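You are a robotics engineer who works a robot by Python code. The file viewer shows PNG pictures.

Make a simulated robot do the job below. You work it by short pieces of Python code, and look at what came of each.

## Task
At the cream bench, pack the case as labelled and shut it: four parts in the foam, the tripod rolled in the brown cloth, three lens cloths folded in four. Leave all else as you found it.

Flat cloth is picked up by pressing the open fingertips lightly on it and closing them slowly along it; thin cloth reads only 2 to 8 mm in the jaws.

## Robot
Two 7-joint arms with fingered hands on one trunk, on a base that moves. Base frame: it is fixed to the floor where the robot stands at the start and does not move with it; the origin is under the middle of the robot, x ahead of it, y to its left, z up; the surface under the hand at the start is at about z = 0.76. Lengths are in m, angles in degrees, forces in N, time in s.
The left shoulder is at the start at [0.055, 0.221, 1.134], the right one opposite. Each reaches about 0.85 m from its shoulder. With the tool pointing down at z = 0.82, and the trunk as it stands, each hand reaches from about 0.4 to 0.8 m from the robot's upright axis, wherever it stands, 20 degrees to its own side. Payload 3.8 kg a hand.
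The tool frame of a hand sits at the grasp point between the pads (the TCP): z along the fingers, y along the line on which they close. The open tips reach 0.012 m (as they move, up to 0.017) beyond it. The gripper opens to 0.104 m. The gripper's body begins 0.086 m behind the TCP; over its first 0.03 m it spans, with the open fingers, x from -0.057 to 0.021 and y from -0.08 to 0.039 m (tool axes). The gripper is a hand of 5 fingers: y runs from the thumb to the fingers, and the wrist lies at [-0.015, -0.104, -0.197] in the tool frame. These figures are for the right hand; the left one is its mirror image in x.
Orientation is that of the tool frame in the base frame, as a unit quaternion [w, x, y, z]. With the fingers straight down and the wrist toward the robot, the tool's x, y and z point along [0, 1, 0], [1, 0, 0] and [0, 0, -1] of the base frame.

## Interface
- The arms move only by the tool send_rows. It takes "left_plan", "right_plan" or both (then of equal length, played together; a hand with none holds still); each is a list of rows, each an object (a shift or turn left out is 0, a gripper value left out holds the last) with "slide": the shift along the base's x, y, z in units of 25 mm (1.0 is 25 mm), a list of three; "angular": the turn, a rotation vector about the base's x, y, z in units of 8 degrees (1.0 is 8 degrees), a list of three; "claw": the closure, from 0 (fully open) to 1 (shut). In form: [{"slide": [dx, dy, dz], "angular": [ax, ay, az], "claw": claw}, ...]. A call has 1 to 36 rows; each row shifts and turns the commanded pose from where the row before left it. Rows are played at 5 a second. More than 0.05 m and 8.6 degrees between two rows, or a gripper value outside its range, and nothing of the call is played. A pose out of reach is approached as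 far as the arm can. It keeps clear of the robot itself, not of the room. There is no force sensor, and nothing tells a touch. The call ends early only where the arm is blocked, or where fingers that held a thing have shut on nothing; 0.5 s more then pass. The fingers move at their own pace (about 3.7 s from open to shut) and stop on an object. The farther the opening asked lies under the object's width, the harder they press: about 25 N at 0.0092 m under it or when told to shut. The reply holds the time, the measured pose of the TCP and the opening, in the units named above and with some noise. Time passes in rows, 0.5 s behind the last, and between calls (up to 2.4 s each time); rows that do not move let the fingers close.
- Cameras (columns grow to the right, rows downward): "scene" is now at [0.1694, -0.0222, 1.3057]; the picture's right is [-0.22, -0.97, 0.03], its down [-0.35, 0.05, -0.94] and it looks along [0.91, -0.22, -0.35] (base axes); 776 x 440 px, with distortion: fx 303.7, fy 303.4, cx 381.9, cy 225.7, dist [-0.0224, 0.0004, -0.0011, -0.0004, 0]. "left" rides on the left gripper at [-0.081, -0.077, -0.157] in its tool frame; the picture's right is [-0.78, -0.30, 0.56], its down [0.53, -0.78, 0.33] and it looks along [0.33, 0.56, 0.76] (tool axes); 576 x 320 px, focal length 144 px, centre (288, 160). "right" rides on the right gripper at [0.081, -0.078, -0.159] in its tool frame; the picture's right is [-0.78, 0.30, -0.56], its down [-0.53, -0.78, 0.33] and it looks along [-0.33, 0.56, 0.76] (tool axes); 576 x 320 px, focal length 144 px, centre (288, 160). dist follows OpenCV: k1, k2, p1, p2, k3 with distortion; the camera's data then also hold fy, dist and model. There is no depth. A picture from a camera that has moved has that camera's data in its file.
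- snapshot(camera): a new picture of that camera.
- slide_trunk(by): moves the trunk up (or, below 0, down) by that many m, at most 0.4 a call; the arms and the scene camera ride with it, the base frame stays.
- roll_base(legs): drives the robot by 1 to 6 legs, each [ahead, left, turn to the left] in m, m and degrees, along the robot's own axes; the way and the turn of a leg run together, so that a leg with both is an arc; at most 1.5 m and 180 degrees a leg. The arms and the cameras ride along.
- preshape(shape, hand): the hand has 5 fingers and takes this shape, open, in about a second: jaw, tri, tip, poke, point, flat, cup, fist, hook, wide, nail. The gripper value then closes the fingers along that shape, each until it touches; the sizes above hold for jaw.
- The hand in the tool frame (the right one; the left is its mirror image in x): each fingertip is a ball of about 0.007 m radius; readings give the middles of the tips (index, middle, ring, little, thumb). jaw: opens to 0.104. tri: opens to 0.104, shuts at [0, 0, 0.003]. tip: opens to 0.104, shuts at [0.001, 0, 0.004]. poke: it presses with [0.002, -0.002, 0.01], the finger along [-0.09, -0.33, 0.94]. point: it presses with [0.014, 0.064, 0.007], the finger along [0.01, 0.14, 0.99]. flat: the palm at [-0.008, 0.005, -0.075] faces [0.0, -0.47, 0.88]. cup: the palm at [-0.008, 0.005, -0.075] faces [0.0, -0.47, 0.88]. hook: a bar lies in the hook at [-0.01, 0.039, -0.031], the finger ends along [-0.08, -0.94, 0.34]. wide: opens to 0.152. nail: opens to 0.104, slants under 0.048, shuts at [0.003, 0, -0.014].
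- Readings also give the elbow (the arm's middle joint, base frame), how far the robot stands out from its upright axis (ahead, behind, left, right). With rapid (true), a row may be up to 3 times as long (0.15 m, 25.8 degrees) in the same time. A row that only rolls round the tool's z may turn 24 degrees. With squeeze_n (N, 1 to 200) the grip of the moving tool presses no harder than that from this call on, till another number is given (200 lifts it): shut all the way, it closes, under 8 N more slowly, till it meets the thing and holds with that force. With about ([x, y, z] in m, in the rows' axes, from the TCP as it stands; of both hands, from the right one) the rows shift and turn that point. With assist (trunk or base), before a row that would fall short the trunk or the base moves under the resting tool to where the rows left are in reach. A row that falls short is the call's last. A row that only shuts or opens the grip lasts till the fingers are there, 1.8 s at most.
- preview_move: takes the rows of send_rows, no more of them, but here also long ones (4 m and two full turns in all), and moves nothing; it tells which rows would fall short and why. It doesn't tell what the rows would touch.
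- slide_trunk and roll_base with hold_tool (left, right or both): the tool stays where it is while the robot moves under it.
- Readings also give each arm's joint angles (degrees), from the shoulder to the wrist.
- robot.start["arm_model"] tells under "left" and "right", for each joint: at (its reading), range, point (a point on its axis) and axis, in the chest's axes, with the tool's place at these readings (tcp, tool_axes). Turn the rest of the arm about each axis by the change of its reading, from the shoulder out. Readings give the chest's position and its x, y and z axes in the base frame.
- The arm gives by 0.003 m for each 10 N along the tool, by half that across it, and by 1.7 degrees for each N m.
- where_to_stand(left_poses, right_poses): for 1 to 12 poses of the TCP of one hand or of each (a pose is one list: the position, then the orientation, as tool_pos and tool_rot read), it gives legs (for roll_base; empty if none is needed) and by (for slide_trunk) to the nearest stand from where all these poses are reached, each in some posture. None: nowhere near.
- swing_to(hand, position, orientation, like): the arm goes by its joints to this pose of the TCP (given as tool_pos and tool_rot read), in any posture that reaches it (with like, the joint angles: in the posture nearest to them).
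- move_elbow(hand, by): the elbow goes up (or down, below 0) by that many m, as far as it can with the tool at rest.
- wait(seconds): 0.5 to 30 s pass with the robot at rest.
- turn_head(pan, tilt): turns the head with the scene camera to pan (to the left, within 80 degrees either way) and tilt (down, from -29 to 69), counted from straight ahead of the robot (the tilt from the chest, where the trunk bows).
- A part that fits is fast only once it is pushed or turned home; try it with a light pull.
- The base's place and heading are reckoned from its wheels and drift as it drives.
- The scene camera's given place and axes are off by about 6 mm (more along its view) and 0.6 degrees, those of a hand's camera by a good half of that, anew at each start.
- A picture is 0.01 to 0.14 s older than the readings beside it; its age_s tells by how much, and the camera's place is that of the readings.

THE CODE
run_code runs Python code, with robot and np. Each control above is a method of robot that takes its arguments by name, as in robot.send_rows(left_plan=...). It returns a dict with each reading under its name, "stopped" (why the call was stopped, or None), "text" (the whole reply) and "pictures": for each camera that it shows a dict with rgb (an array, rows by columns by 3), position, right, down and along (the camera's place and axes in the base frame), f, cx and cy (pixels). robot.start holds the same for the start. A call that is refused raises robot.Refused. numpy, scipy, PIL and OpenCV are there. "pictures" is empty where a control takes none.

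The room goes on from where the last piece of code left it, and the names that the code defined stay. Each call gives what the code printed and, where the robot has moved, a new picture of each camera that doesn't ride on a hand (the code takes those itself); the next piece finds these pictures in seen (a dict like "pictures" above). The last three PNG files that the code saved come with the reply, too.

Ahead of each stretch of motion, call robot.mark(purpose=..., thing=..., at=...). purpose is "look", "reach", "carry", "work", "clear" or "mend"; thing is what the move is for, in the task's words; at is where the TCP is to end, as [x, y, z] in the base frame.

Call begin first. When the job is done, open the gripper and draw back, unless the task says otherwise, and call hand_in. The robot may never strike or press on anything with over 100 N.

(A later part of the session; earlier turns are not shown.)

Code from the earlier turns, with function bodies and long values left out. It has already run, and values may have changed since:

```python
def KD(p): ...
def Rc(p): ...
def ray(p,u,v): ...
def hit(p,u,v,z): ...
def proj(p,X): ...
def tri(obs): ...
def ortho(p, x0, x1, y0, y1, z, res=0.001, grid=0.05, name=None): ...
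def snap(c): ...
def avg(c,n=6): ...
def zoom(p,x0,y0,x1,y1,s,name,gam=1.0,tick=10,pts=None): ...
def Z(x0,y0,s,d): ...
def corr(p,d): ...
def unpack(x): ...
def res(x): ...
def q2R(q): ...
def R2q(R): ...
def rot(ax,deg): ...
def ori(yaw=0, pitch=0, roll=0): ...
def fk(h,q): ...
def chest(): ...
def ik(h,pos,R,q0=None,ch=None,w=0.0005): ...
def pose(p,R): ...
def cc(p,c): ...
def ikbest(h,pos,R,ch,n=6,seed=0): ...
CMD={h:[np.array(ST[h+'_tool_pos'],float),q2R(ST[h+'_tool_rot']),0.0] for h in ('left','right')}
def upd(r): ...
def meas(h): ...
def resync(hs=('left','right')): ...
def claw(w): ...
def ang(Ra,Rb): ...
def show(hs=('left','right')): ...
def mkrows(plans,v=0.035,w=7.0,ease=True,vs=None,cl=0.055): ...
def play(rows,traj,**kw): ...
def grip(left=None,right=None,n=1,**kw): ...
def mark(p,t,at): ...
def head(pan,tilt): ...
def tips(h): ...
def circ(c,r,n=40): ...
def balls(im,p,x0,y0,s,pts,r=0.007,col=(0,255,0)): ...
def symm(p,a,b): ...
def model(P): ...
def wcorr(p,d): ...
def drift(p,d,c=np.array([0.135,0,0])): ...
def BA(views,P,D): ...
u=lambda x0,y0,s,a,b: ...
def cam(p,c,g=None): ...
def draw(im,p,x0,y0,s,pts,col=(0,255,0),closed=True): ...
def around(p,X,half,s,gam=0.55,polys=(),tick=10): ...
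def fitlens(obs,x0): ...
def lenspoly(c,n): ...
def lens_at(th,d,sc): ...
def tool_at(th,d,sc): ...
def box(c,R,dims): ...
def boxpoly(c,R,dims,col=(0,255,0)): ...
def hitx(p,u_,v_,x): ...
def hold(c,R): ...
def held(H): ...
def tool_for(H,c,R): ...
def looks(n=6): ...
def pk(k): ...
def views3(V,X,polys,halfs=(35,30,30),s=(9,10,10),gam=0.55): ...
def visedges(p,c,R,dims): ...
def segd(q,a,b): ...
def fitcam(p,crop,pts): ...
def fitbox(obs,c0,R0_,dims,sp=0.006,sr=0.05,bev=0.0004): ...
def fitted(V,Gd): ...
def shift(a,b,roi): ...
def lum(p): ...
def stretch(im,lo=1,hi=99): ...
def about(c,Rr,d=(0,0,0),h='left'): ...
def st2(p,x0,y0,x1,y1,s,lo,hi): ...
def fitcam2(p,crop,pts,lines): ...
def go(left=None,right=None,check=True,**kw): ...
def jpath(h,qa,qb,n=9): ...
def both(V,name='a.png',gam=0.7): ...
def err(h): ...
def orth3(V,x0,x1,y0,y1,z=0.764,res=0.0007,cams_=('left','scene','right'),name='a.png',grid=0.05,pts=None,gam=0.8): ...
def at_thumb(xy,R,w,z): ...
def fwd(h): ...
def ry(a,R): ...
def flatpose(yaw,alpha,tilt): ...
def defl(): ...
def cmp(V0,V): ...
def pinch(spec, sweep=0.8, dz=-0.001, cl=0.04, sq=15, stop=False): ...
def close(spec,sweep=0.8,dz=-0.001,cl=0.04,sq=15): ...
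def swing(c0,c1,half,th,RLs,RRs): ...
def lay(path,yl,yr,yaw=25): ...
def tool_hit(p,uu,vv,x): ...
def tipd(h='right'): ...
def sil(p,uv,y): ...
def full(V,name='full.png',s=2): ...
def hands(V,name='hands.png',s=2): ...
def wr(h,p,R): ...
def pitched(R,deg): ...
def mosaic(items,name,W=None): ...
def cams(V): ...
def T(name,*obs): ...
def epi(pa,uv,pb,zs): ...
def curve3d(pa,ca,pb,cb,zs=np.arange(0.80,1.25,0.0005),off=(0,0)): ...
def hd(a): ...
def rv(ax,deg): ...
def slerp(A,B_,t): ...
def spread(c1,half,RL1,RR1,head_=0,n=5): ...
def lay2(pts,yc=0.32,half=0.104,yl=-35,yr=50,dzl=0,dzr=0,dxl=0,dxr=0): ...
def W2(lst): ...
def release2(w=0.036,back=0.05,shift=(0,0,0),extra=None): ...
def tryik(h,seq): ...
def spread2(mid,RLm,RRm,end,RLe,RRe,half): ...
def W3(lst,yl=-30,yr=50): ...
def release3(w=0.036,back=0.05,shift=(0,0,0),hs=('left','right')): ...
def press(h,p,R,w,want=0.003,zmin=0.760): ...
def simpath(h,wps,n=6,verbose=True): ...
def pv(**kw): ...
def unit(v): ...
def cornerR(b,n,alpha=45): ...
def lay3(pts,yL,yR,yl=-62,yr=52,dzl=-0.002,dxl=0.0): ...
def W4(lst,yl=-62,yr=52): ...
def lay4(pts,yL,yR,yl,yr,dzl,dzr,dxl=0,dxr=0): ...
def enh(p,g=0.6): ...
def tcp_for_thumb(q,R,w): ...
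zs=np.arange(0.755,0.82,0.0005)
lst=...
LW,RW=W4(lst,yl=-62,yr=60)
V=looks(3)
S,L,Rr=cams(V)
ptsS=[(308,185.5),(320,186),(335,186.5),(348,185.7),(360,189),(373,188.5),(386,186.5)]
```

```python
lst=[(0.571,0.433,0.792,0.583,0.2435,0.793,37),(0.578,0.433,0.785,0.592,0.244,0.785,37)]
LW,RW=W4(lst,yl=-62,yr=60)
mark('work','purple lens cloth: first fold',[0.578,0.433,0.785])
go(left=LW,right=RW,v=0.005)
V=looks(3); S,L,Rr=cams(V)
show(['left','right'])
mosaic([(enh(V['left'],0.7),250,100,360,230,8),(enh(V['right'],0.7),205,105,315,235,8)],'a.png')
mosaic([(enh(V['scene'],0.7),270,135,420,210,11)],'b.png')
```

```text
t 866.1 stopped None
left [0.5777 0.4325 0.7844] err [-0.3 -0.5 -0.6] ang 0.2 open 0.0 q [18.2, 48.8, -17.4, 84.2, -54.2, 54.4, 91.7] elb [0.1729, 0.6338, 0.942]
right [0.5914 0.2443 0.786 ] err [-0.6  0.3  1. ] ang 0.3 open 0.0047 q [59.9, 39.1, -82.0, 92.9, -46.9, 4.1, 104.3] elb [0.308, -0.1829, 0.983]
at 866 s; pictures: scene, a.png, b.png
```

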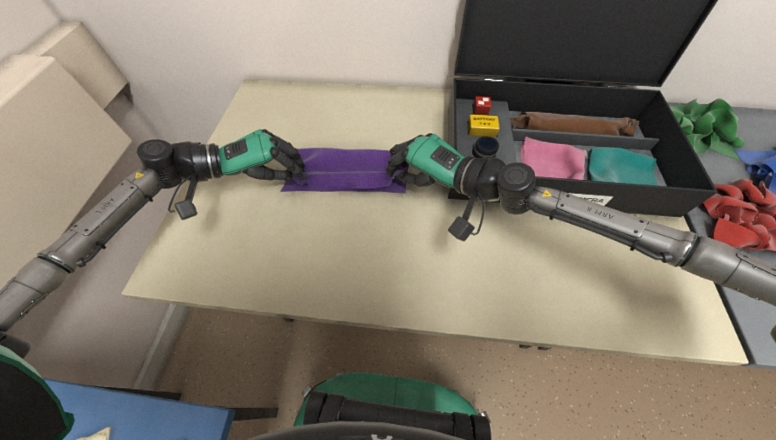

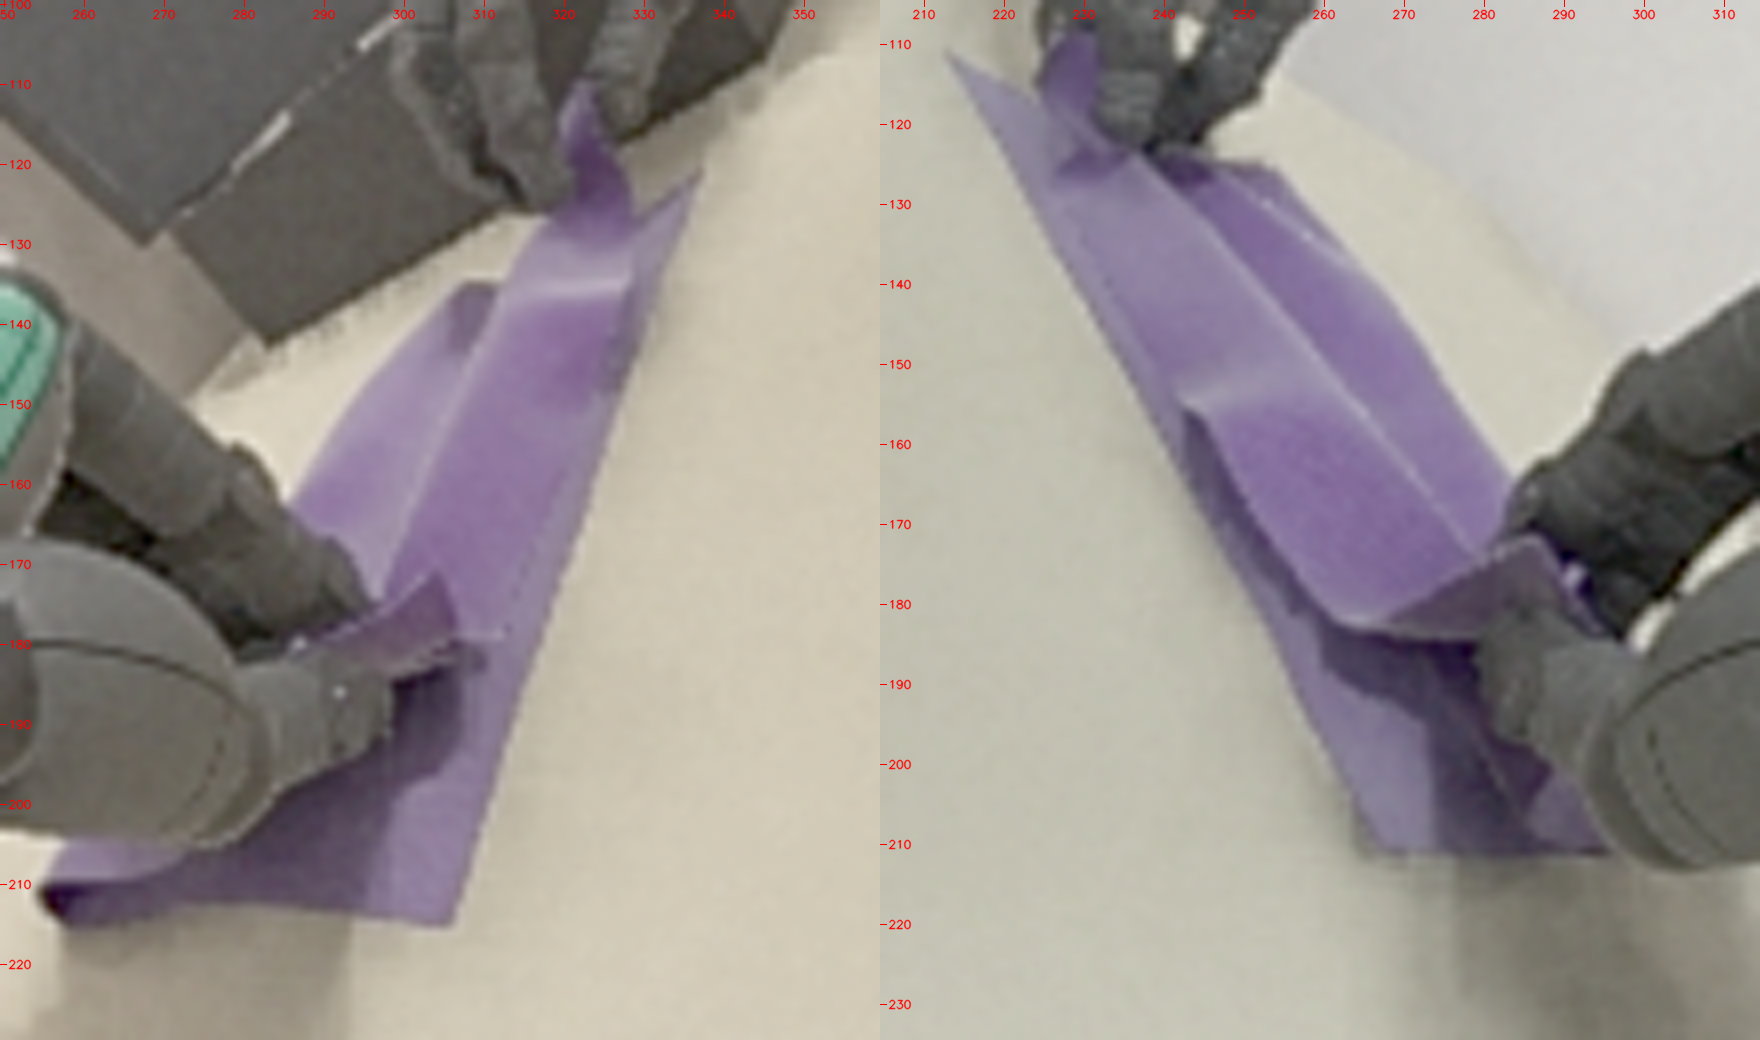

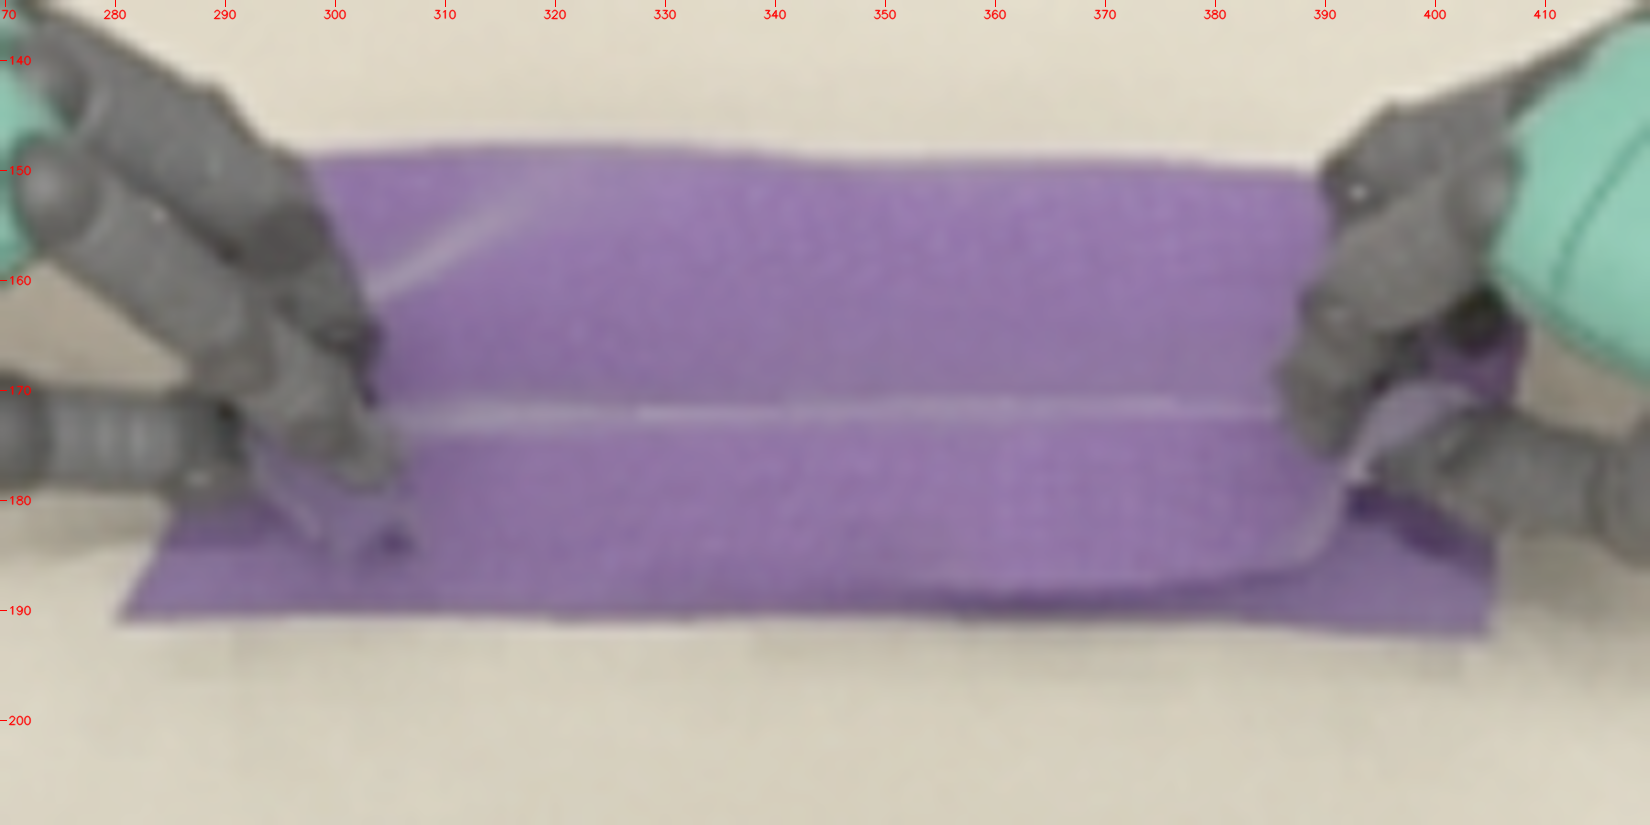

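```python
W=release3()
mark('clear','purple lens cloth',W['left'][-1][0])
go(**W,v=0.012,cl=0.08)
V=looks(3); S,L,Rr=cams(V)
show(['left','right'])
mosaic([(enh(V['left'],0.7),220,130,370,300,6),(enh(V['right'],0.7),205,130,355,300,6)],'a.png')
mosaic([(enh(V['scene'],0.7),260,125,430,215,10)],'b.png')
```

```text
t 868.9 stopped None
left [0.5607 0.4632 0.8497] err [-0.9 -0.7 -1.1] ang 0.2 open 0.0371 q [12.5, 58.8, -10.1, 93.0, -48.5, 54.7, 97.0] elb [0.1508, 0.667, 0.98]
right [0.5744 0.213  0.852 ] err [-0.1 -0.7  1.2] ang 0.3 open 0.0351 q [76.2, 50.0, -94.5, 106.6, -40.6, -0.4, 109.7] elb [0.3089, -0.2269, 1.051]
at 869 s; pictures: scene, a.png, b.png
```

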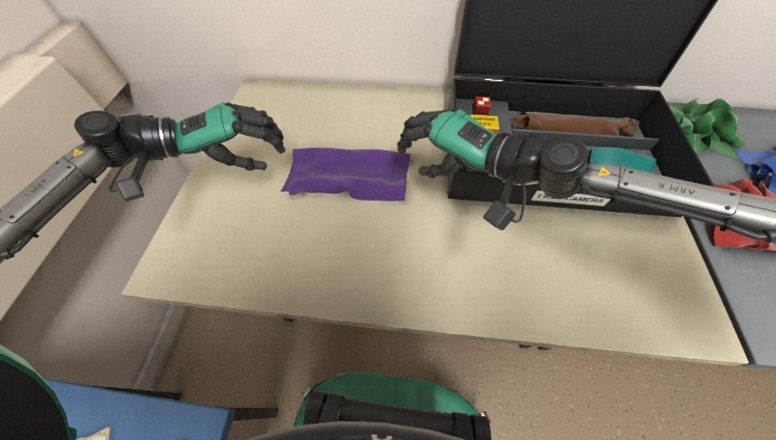

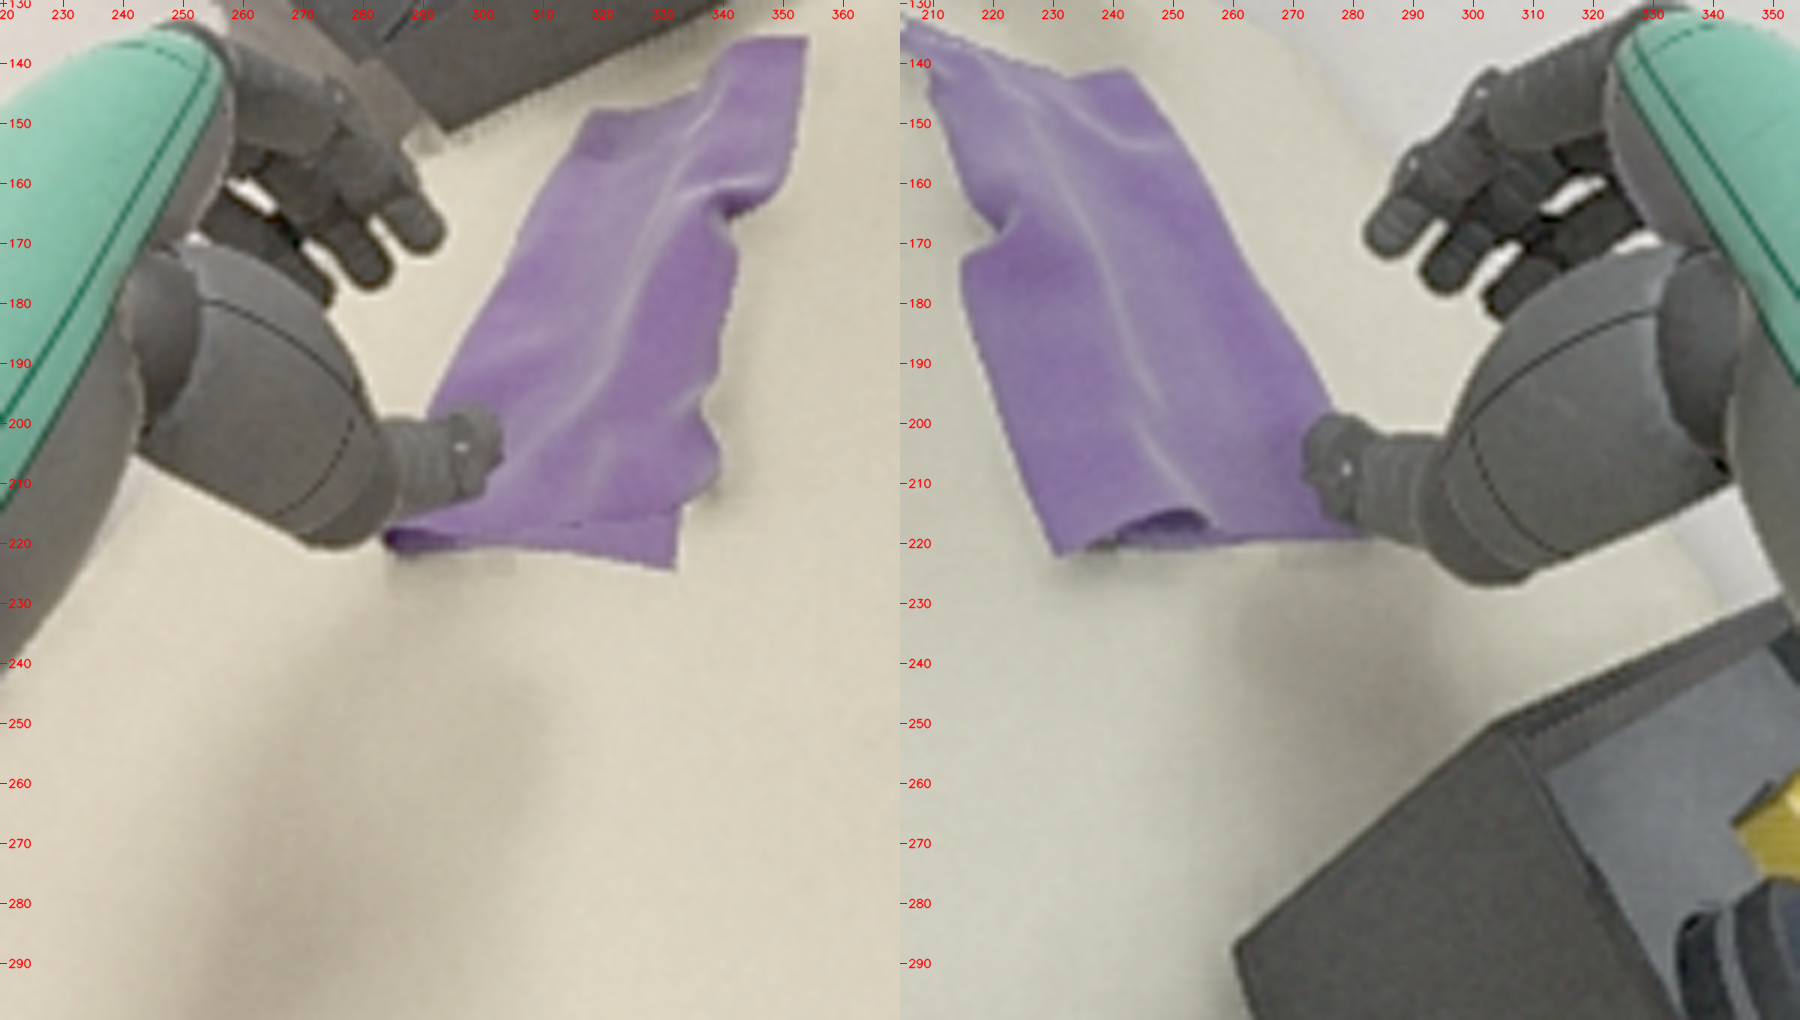

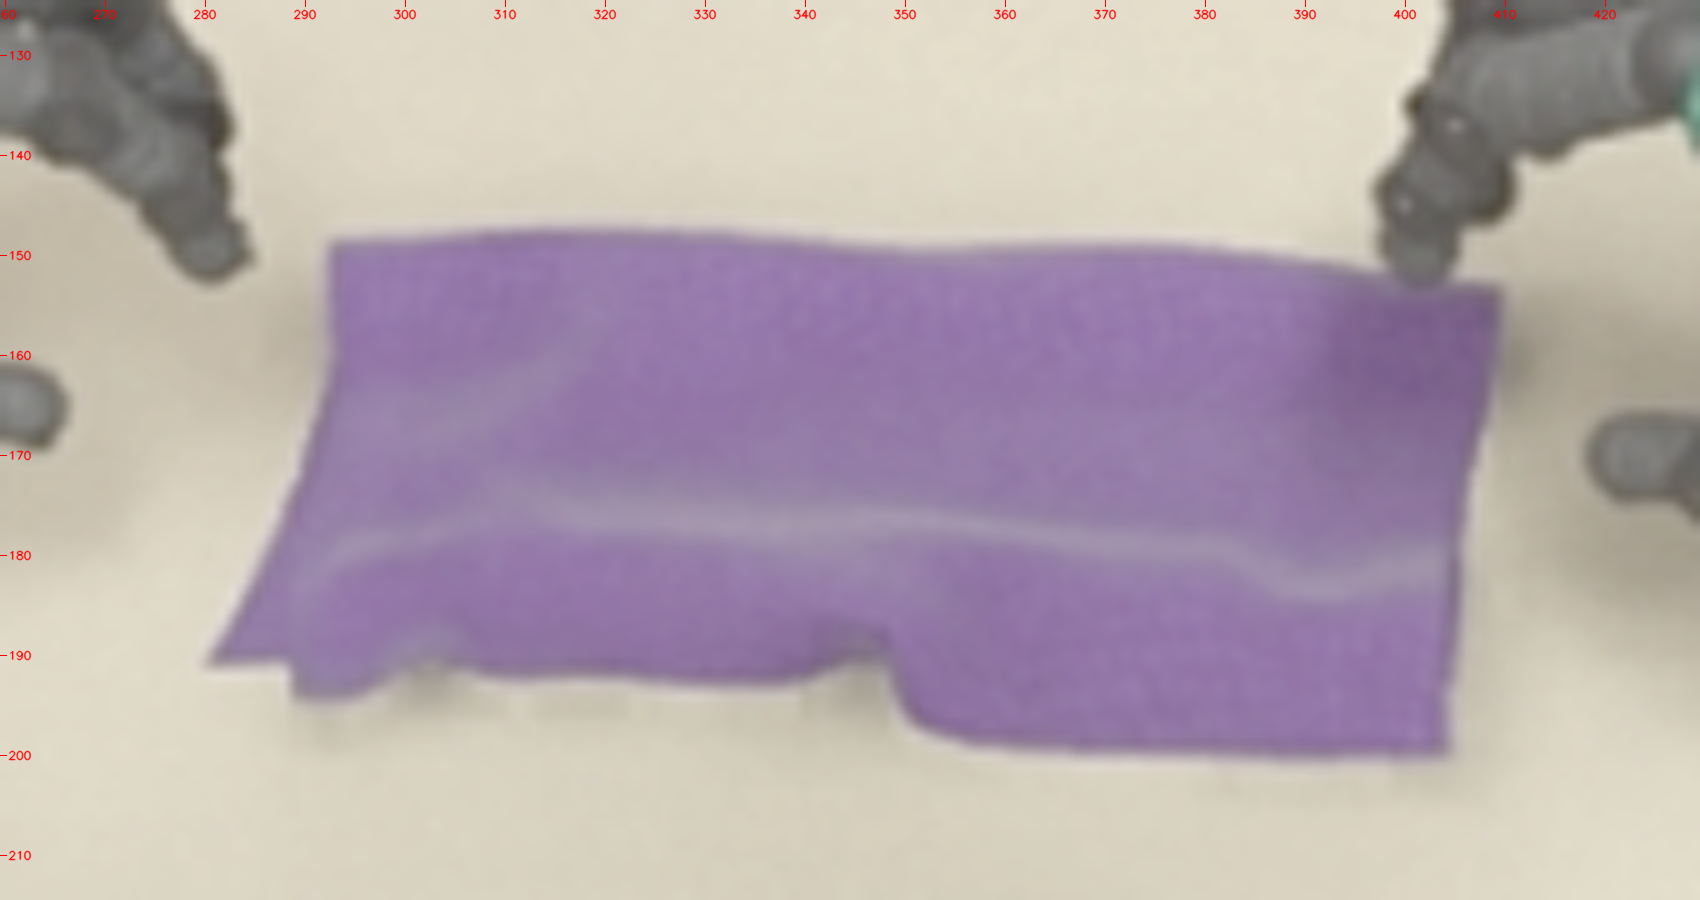

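```python
T('botL',(S,280.5,191),(L,332,224.5))
T('topL',(S,288.5,194),(L,334,214))
T('topR',(S,404.3,200),(L,354,135.5),(Rr,230.5,222))
T('foldL',(S,292.5,149),(L,283.5,219))
T('foldR',(S,409.7,153),(L,317,148))
for uv in [(280.5,191),(288.5,194),(289,175),(293,160),(292.5,149),(409.7,153),(406,172),(404.3,200),(330,193),(360,199),(350,149)]: print(uv,hit(S,*uv,0.767))
```

```text
botL [0.5478 0.467  0.7641] [[-0.0, -0.5], [0.7, 0.3]]
topL [0.5461 0.4501 0.764 ] [[-0.0, -2.0], [2.6, 0.8]]
topR [0.5505 0.2207 0.7681] [[0.7, 0.1], [2.1, 0.5], [3.6, -2.5]]
foldL [0.6503 0.4695 0.7761] [[-0.1, -0.2], [0.2, 0.1]]
foldR [0.6667 0.2226 0.7787] [[-0.1, -1.2], [0.8, 0.1]]
(280.5, 191) [0.5445 0.4651 0.767 ]
(288.5, 194) [0.5392 0.4471 0.767 ]
(289, 175) [0.5863 0.4603 0.767 ]
(293, 160) [0.6273 0.464  0.767 ]
(292.5, 149) [0.6584 0.4743 0.767 ]
(409.7, 153) [0.675  0.2223 0.767 ]
(406, 172) [0.6216 0.2252 0.767 ]
(404.3, 200) [0.5515 0.222  0.767 ]
(330, 193) [0.5511 0.3668 0.767 ]
(360, 199) [0.5438 0.3063 0.767 ]
(350, 149) [0.6723 0.3503 0.767 ]
at 869 s; pictures: none, as the robot has not moved
```

```python
print(hit(L,305,217,0.772),hit(L,305,217,0.768),hit(L,305,220.5,0.764))
RF=ori(-89,1); w=0.04
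pA=at_thumb([0.587,0.451],RF,w,0.79)
LW=[(np.array([0.572,0.447,0.845]),slerp(CMD['left'][1],RF,0.6),claw(w)),(pA,RF,claw(w))]
RW=[(np.array([0.565,0.165,0.905]),slerp(CMD['right'][1],ori(22,12),0.4),claw(w)),(np.array([0.56,0.06,0.925]),ori(22,12),claw(w))]
mark('reach','purple lens cloth: second fold',pA)
go(left=LW,right=RW,v=0.02,w=6)
V=looks(3); S,L,Rr=cams(V)
show(['left','right']); print(tips('left'))
mosaic([(enh(V['left'],0.7),220,130,370,260,6),(enh(V['scene'],0.7),250,110,430,215,5)],'a.png')
```

```text
[0.6008 0.4609 0.772 ] [0.6056 0.4581 0.768 ] [0.6066 0.4624 0.764 ]
t 871.7 stopped None
left [0.587  0.4238 0.7889] err [-0.5 -0.2 -1.1] ang 0.2 open 0.041 q [53.0, 45.3, -43.9, 77.8, -85.8, 79.7, 106.9] elb [0.2808, 0.6141, 0.989]
right [0.5597 0.0602 0.9259] err [-0.3  0.2  0.9] ang 0.6 open 0.0398 q [144.9, 53.2, -146.6, 129.4, 43.5, -33.6, 79.6] elb [0.2652, -0.246, 1.2501]
[[0.5814 0.3972 0.7857]
 [0.5984 0.3974 0.7848]
 [0.615  0.3977 0.7896]
 [0.6303 0.3954 0.8014]
 [0.5872 0.4517 0.7845]]
at 872 s; pictures: scene, a.png
```

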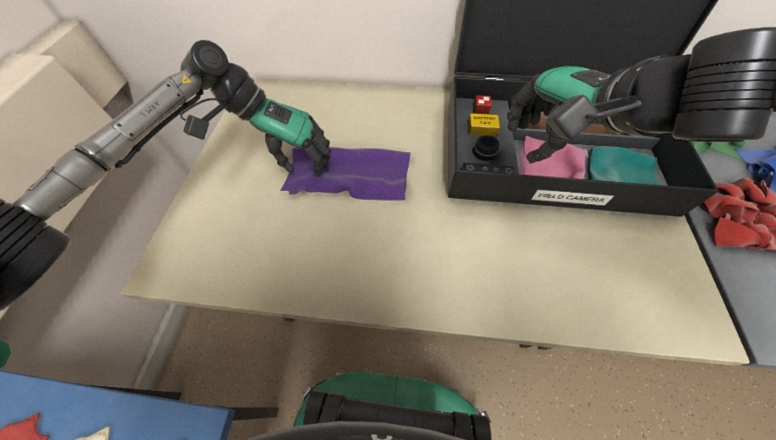

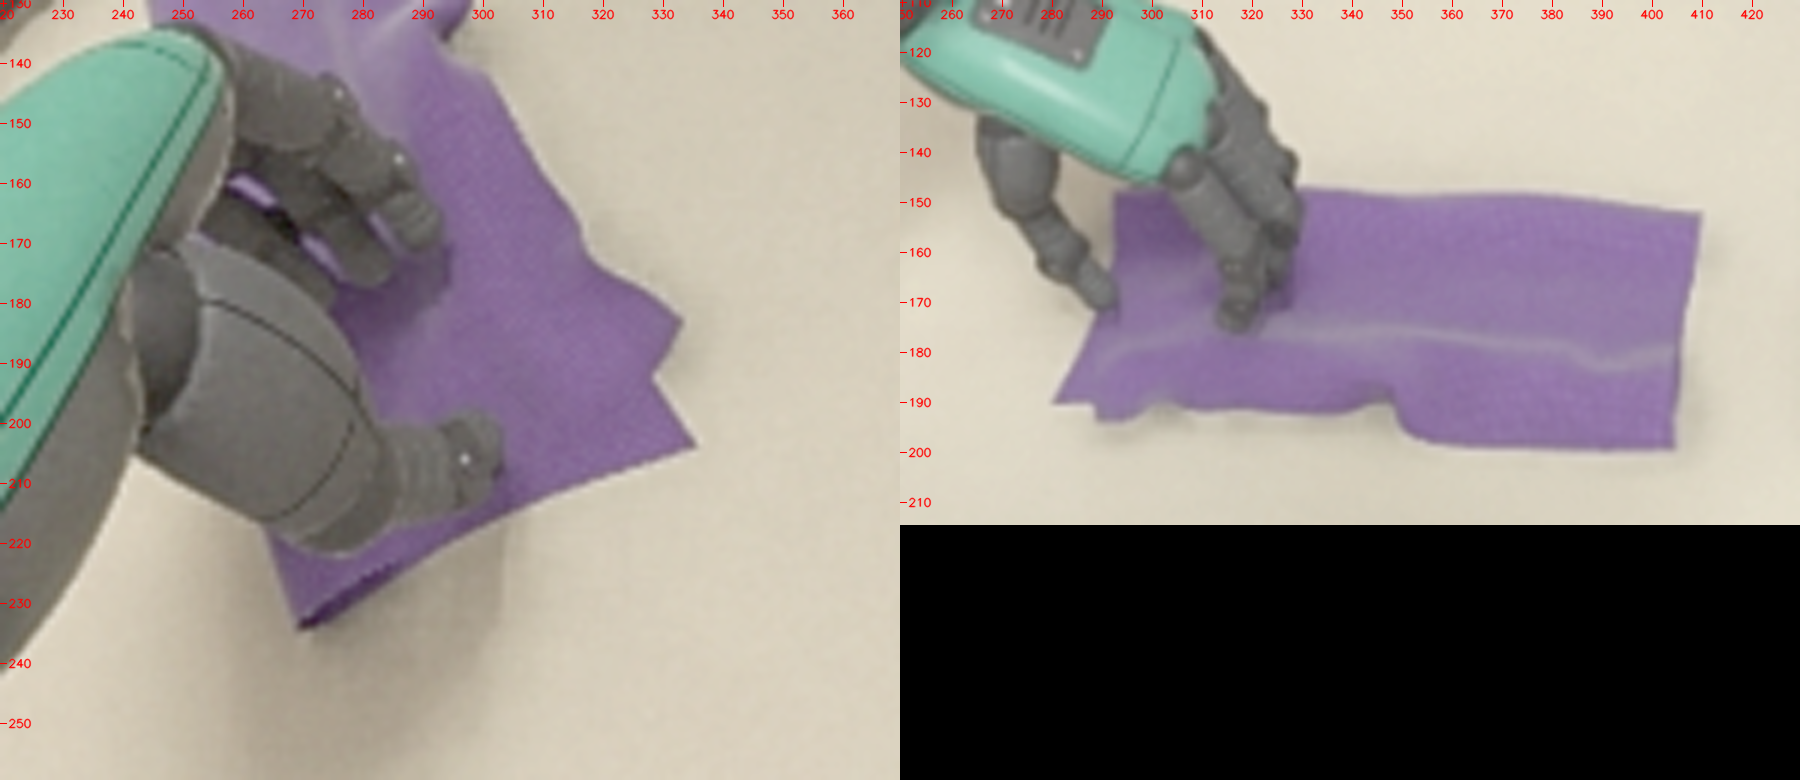

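```python
p=at_thumb([0.587,0.4505],RF,w,0.77)
mark('reach','purple lens cloth: second fold',p)
p=press('left',p,RF,w)
close({'left':(CMD['left'][0].copy(),RF,w)},sweep=0,dz=0)
V=looks(3); S,L,Rr=cams(V)
print(tips('left'))
mosaic([(enh(V['left'],0.7),220,130,370,260,6),(enh(V['scene'],0.7),250,110,430,215,5)],'a.png')
```

```text
z 0.77 err 3.9
t 875.9 stopped None
left [0.5872 0.422  0.7736] err [-0.3 -1.5  3.6] ang 0.3 open 0.0094 q [52.0, 44.4, -44.3, 76.1, -86.0, 78.3, 105.1] elb [0.281, 0.6099, 0.9839]
[[0.5808 0.4111 0.7711]
 [0.5983 0.4118 0.7702]
 [0.615  0.4156 0.7731]
 [0.6298 0.4133 0.7863]
 [0.5857 0.426  0.7731]]
at 876 s; pictures: scene, a.png
```

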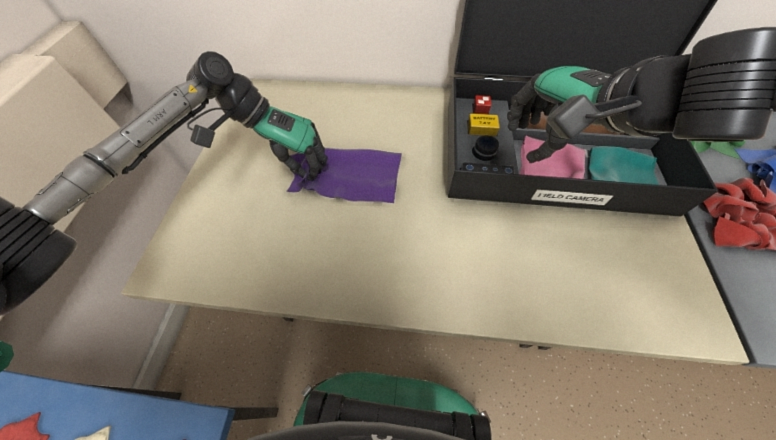

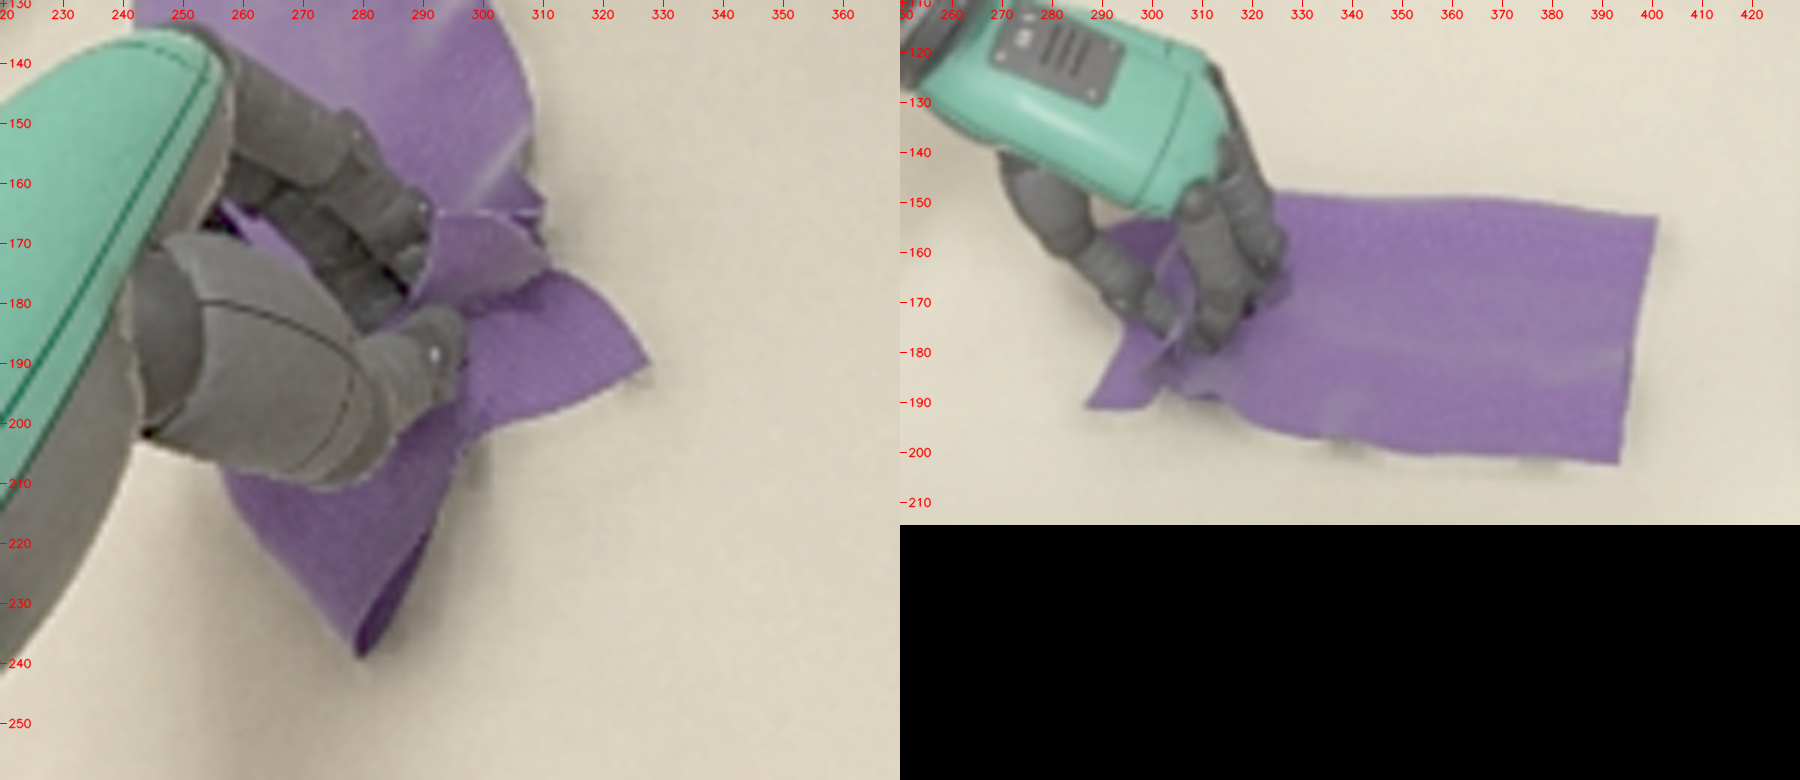

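```python
print(hit(S,393.5,202.3,0.767),hit(S,401.2,153,0.777))
LW=[(np.array([0.587,0.417,0.795]),RF,1),(np.array([0.587,0.403,0.817]),RF,1),(np.array([0.588,0.379,0.842]),ori(-89,-5),1)]
mark('work','purple lens cloth: second fold',LW[-1][0])
go(left=LW,v=0.008)
V=looks(3); S,L,Rr=cams(V)
show(['left'])
mosaic([(enh(V['left'],0.7),220,110,370,280,6),(enh(V['scene'],0.7),250,100,430,215,5)],'a.png')
mosaic([(enh(V['right'],0.7),60,60,300,260,5)],'b.png')
```

```text
[0.542  0.2413 0.767 ] [0.661 0.239 0.777]
t 878.6 stopped None
left [0.5875 0.3787 0.8416] err [-0.5 -0.3 -0.4] ang 0.4 open 0.007 q [60.0, 42.7, -47.3, 85.3, -91.3, 83.4, 120.8] elb [0.3041, 0.603, 1.0039]
at 879 s; pictures: scene, a.png, b.png
```

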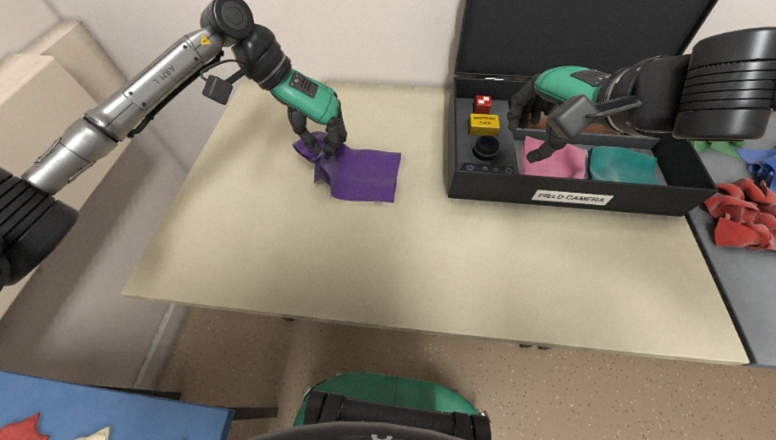

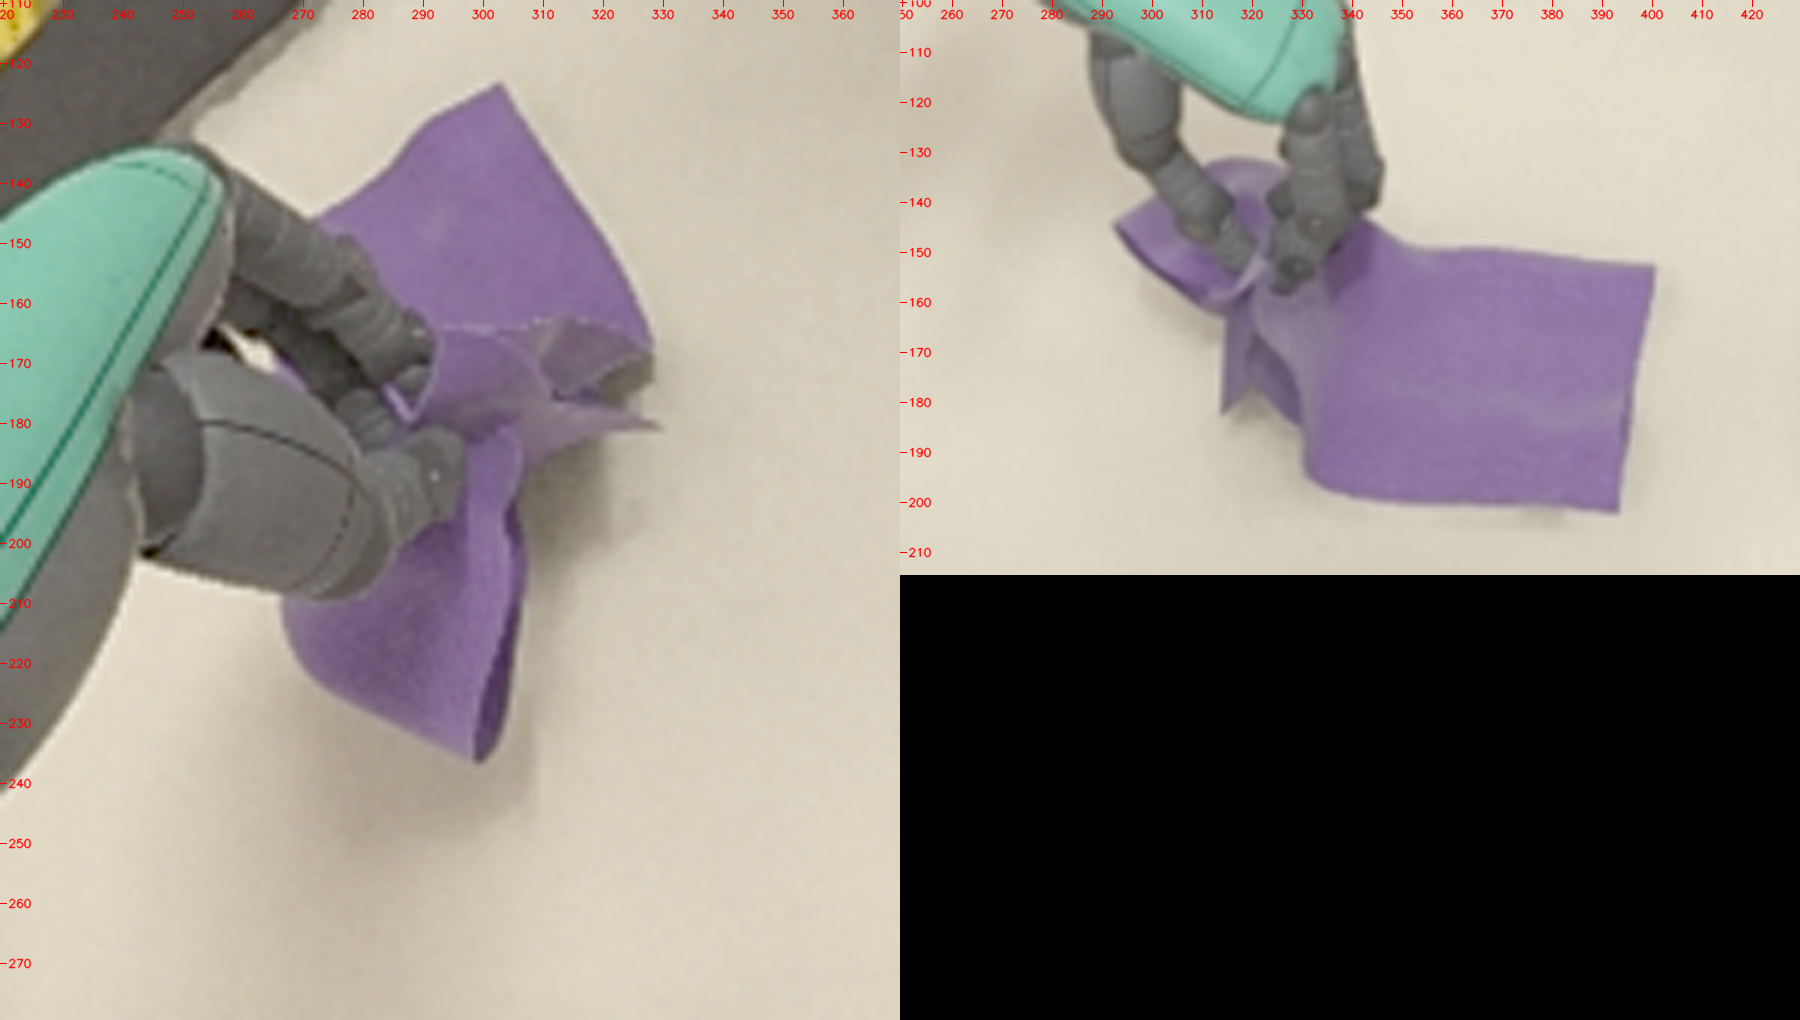

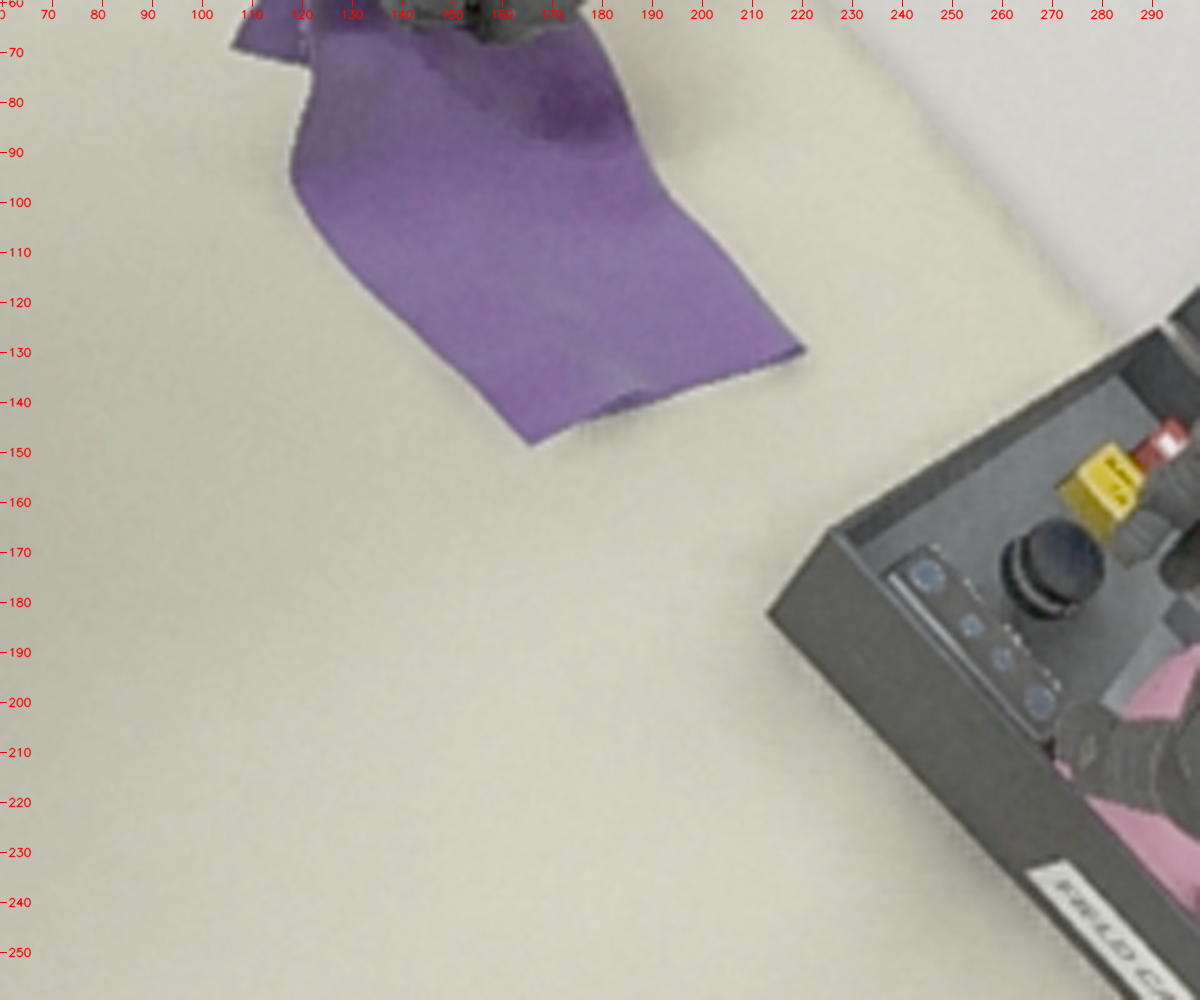

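```python
T('botcorner',(S,314,182.5),(L,330,181),(Rr,106,69))
T('foldend',(S,292.5,145),(L,299,236.5))
T('rightfront',(S,393.3,202),(L,303,123),(Rr,166,148.5))
T('rightback',(S,400.8,153),(Rr,220.5,129.5))
mosaic([(enh(V['scene'],0.7),285,125,355,205,12),(enh(V['right'],0.7),90,20,200,110,9)],'a.png')
```

```text
botcorner [0.5437 0.39   0.8027] [[-0.6, -0.1], [2.1, -1.0], [3.3, 0.4]]
foldend [0.6113 0.4424 0.8263] [[0.4, -0.5], [1.0, 0.2]]
rightfront [0.5442 0.2427 0.7658] [[-0.2, -0.3], [1.4, -0.6], [2.0, -0.4]]
rightback [0.6592 0.2398 0.7773] [[0.1, 0.5], [0.2, -0.3]]
at 879 s; pictures: a.png
```

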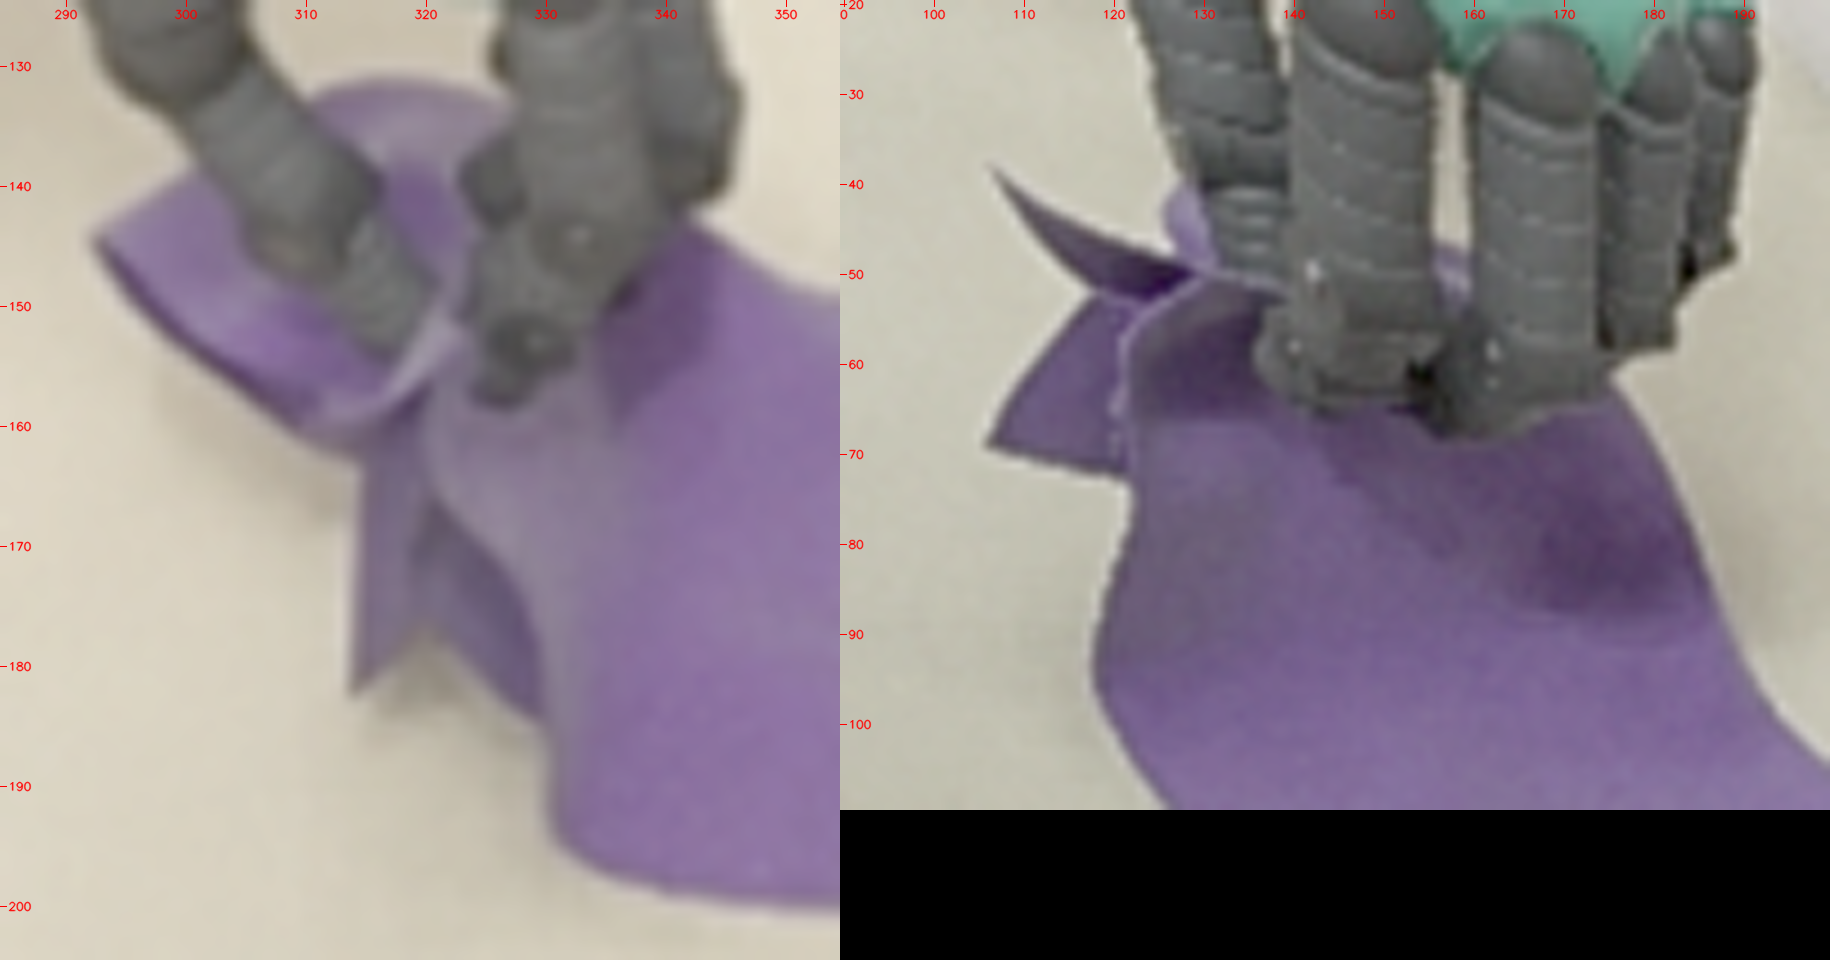

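```python
LW=[(np.array([0.589,0.348,0.842]),ori(-89,-14),1),(np.array([0.59,0.318,0.826]),ori(-89,-24),1),(np.array([0.591,0.298,0.812]),ori(-89,-28),1),(np.array([0.591,0.284,0.799]),ori(-89,-30),1)]
mark('work','purple lens cloth: second fold',LW[-1][0])
go(left=LW,v=0.008)
V=looks(3); S,L,Rr=cams(V)
show(['left']); print(tips('left'))
mosaic([(enh(V['left'],0.7),220,110,370,280,6),(enh(V['scene'],0.7),300,110,430,215,7)],'a.png')
mosaic([(enh(V['right'],0.7),90,40,260,180,7)],'b.png')
```

```text
t 882.2 stopped None
left [0.5903 0.2839 0.7982] err [-0.7 -0.1 -0.8] ang 0.2 open 0.007 q [70.2, 21.5, -65.8, 76.6, -114.3, 89.6, 139.1] elb [0.3659, 0.5019, 1.007]
[[0.5853 0.2759 0.79  ]
 [0.6013 0.2769 0.79  ]
 [0.6189 0.2802 0.7947]
 [0.6329 0.2728 0.8054]
 [0.589  0.2879 0.7996]]
at 882 s; pictures: scene, a.png, b.png
```

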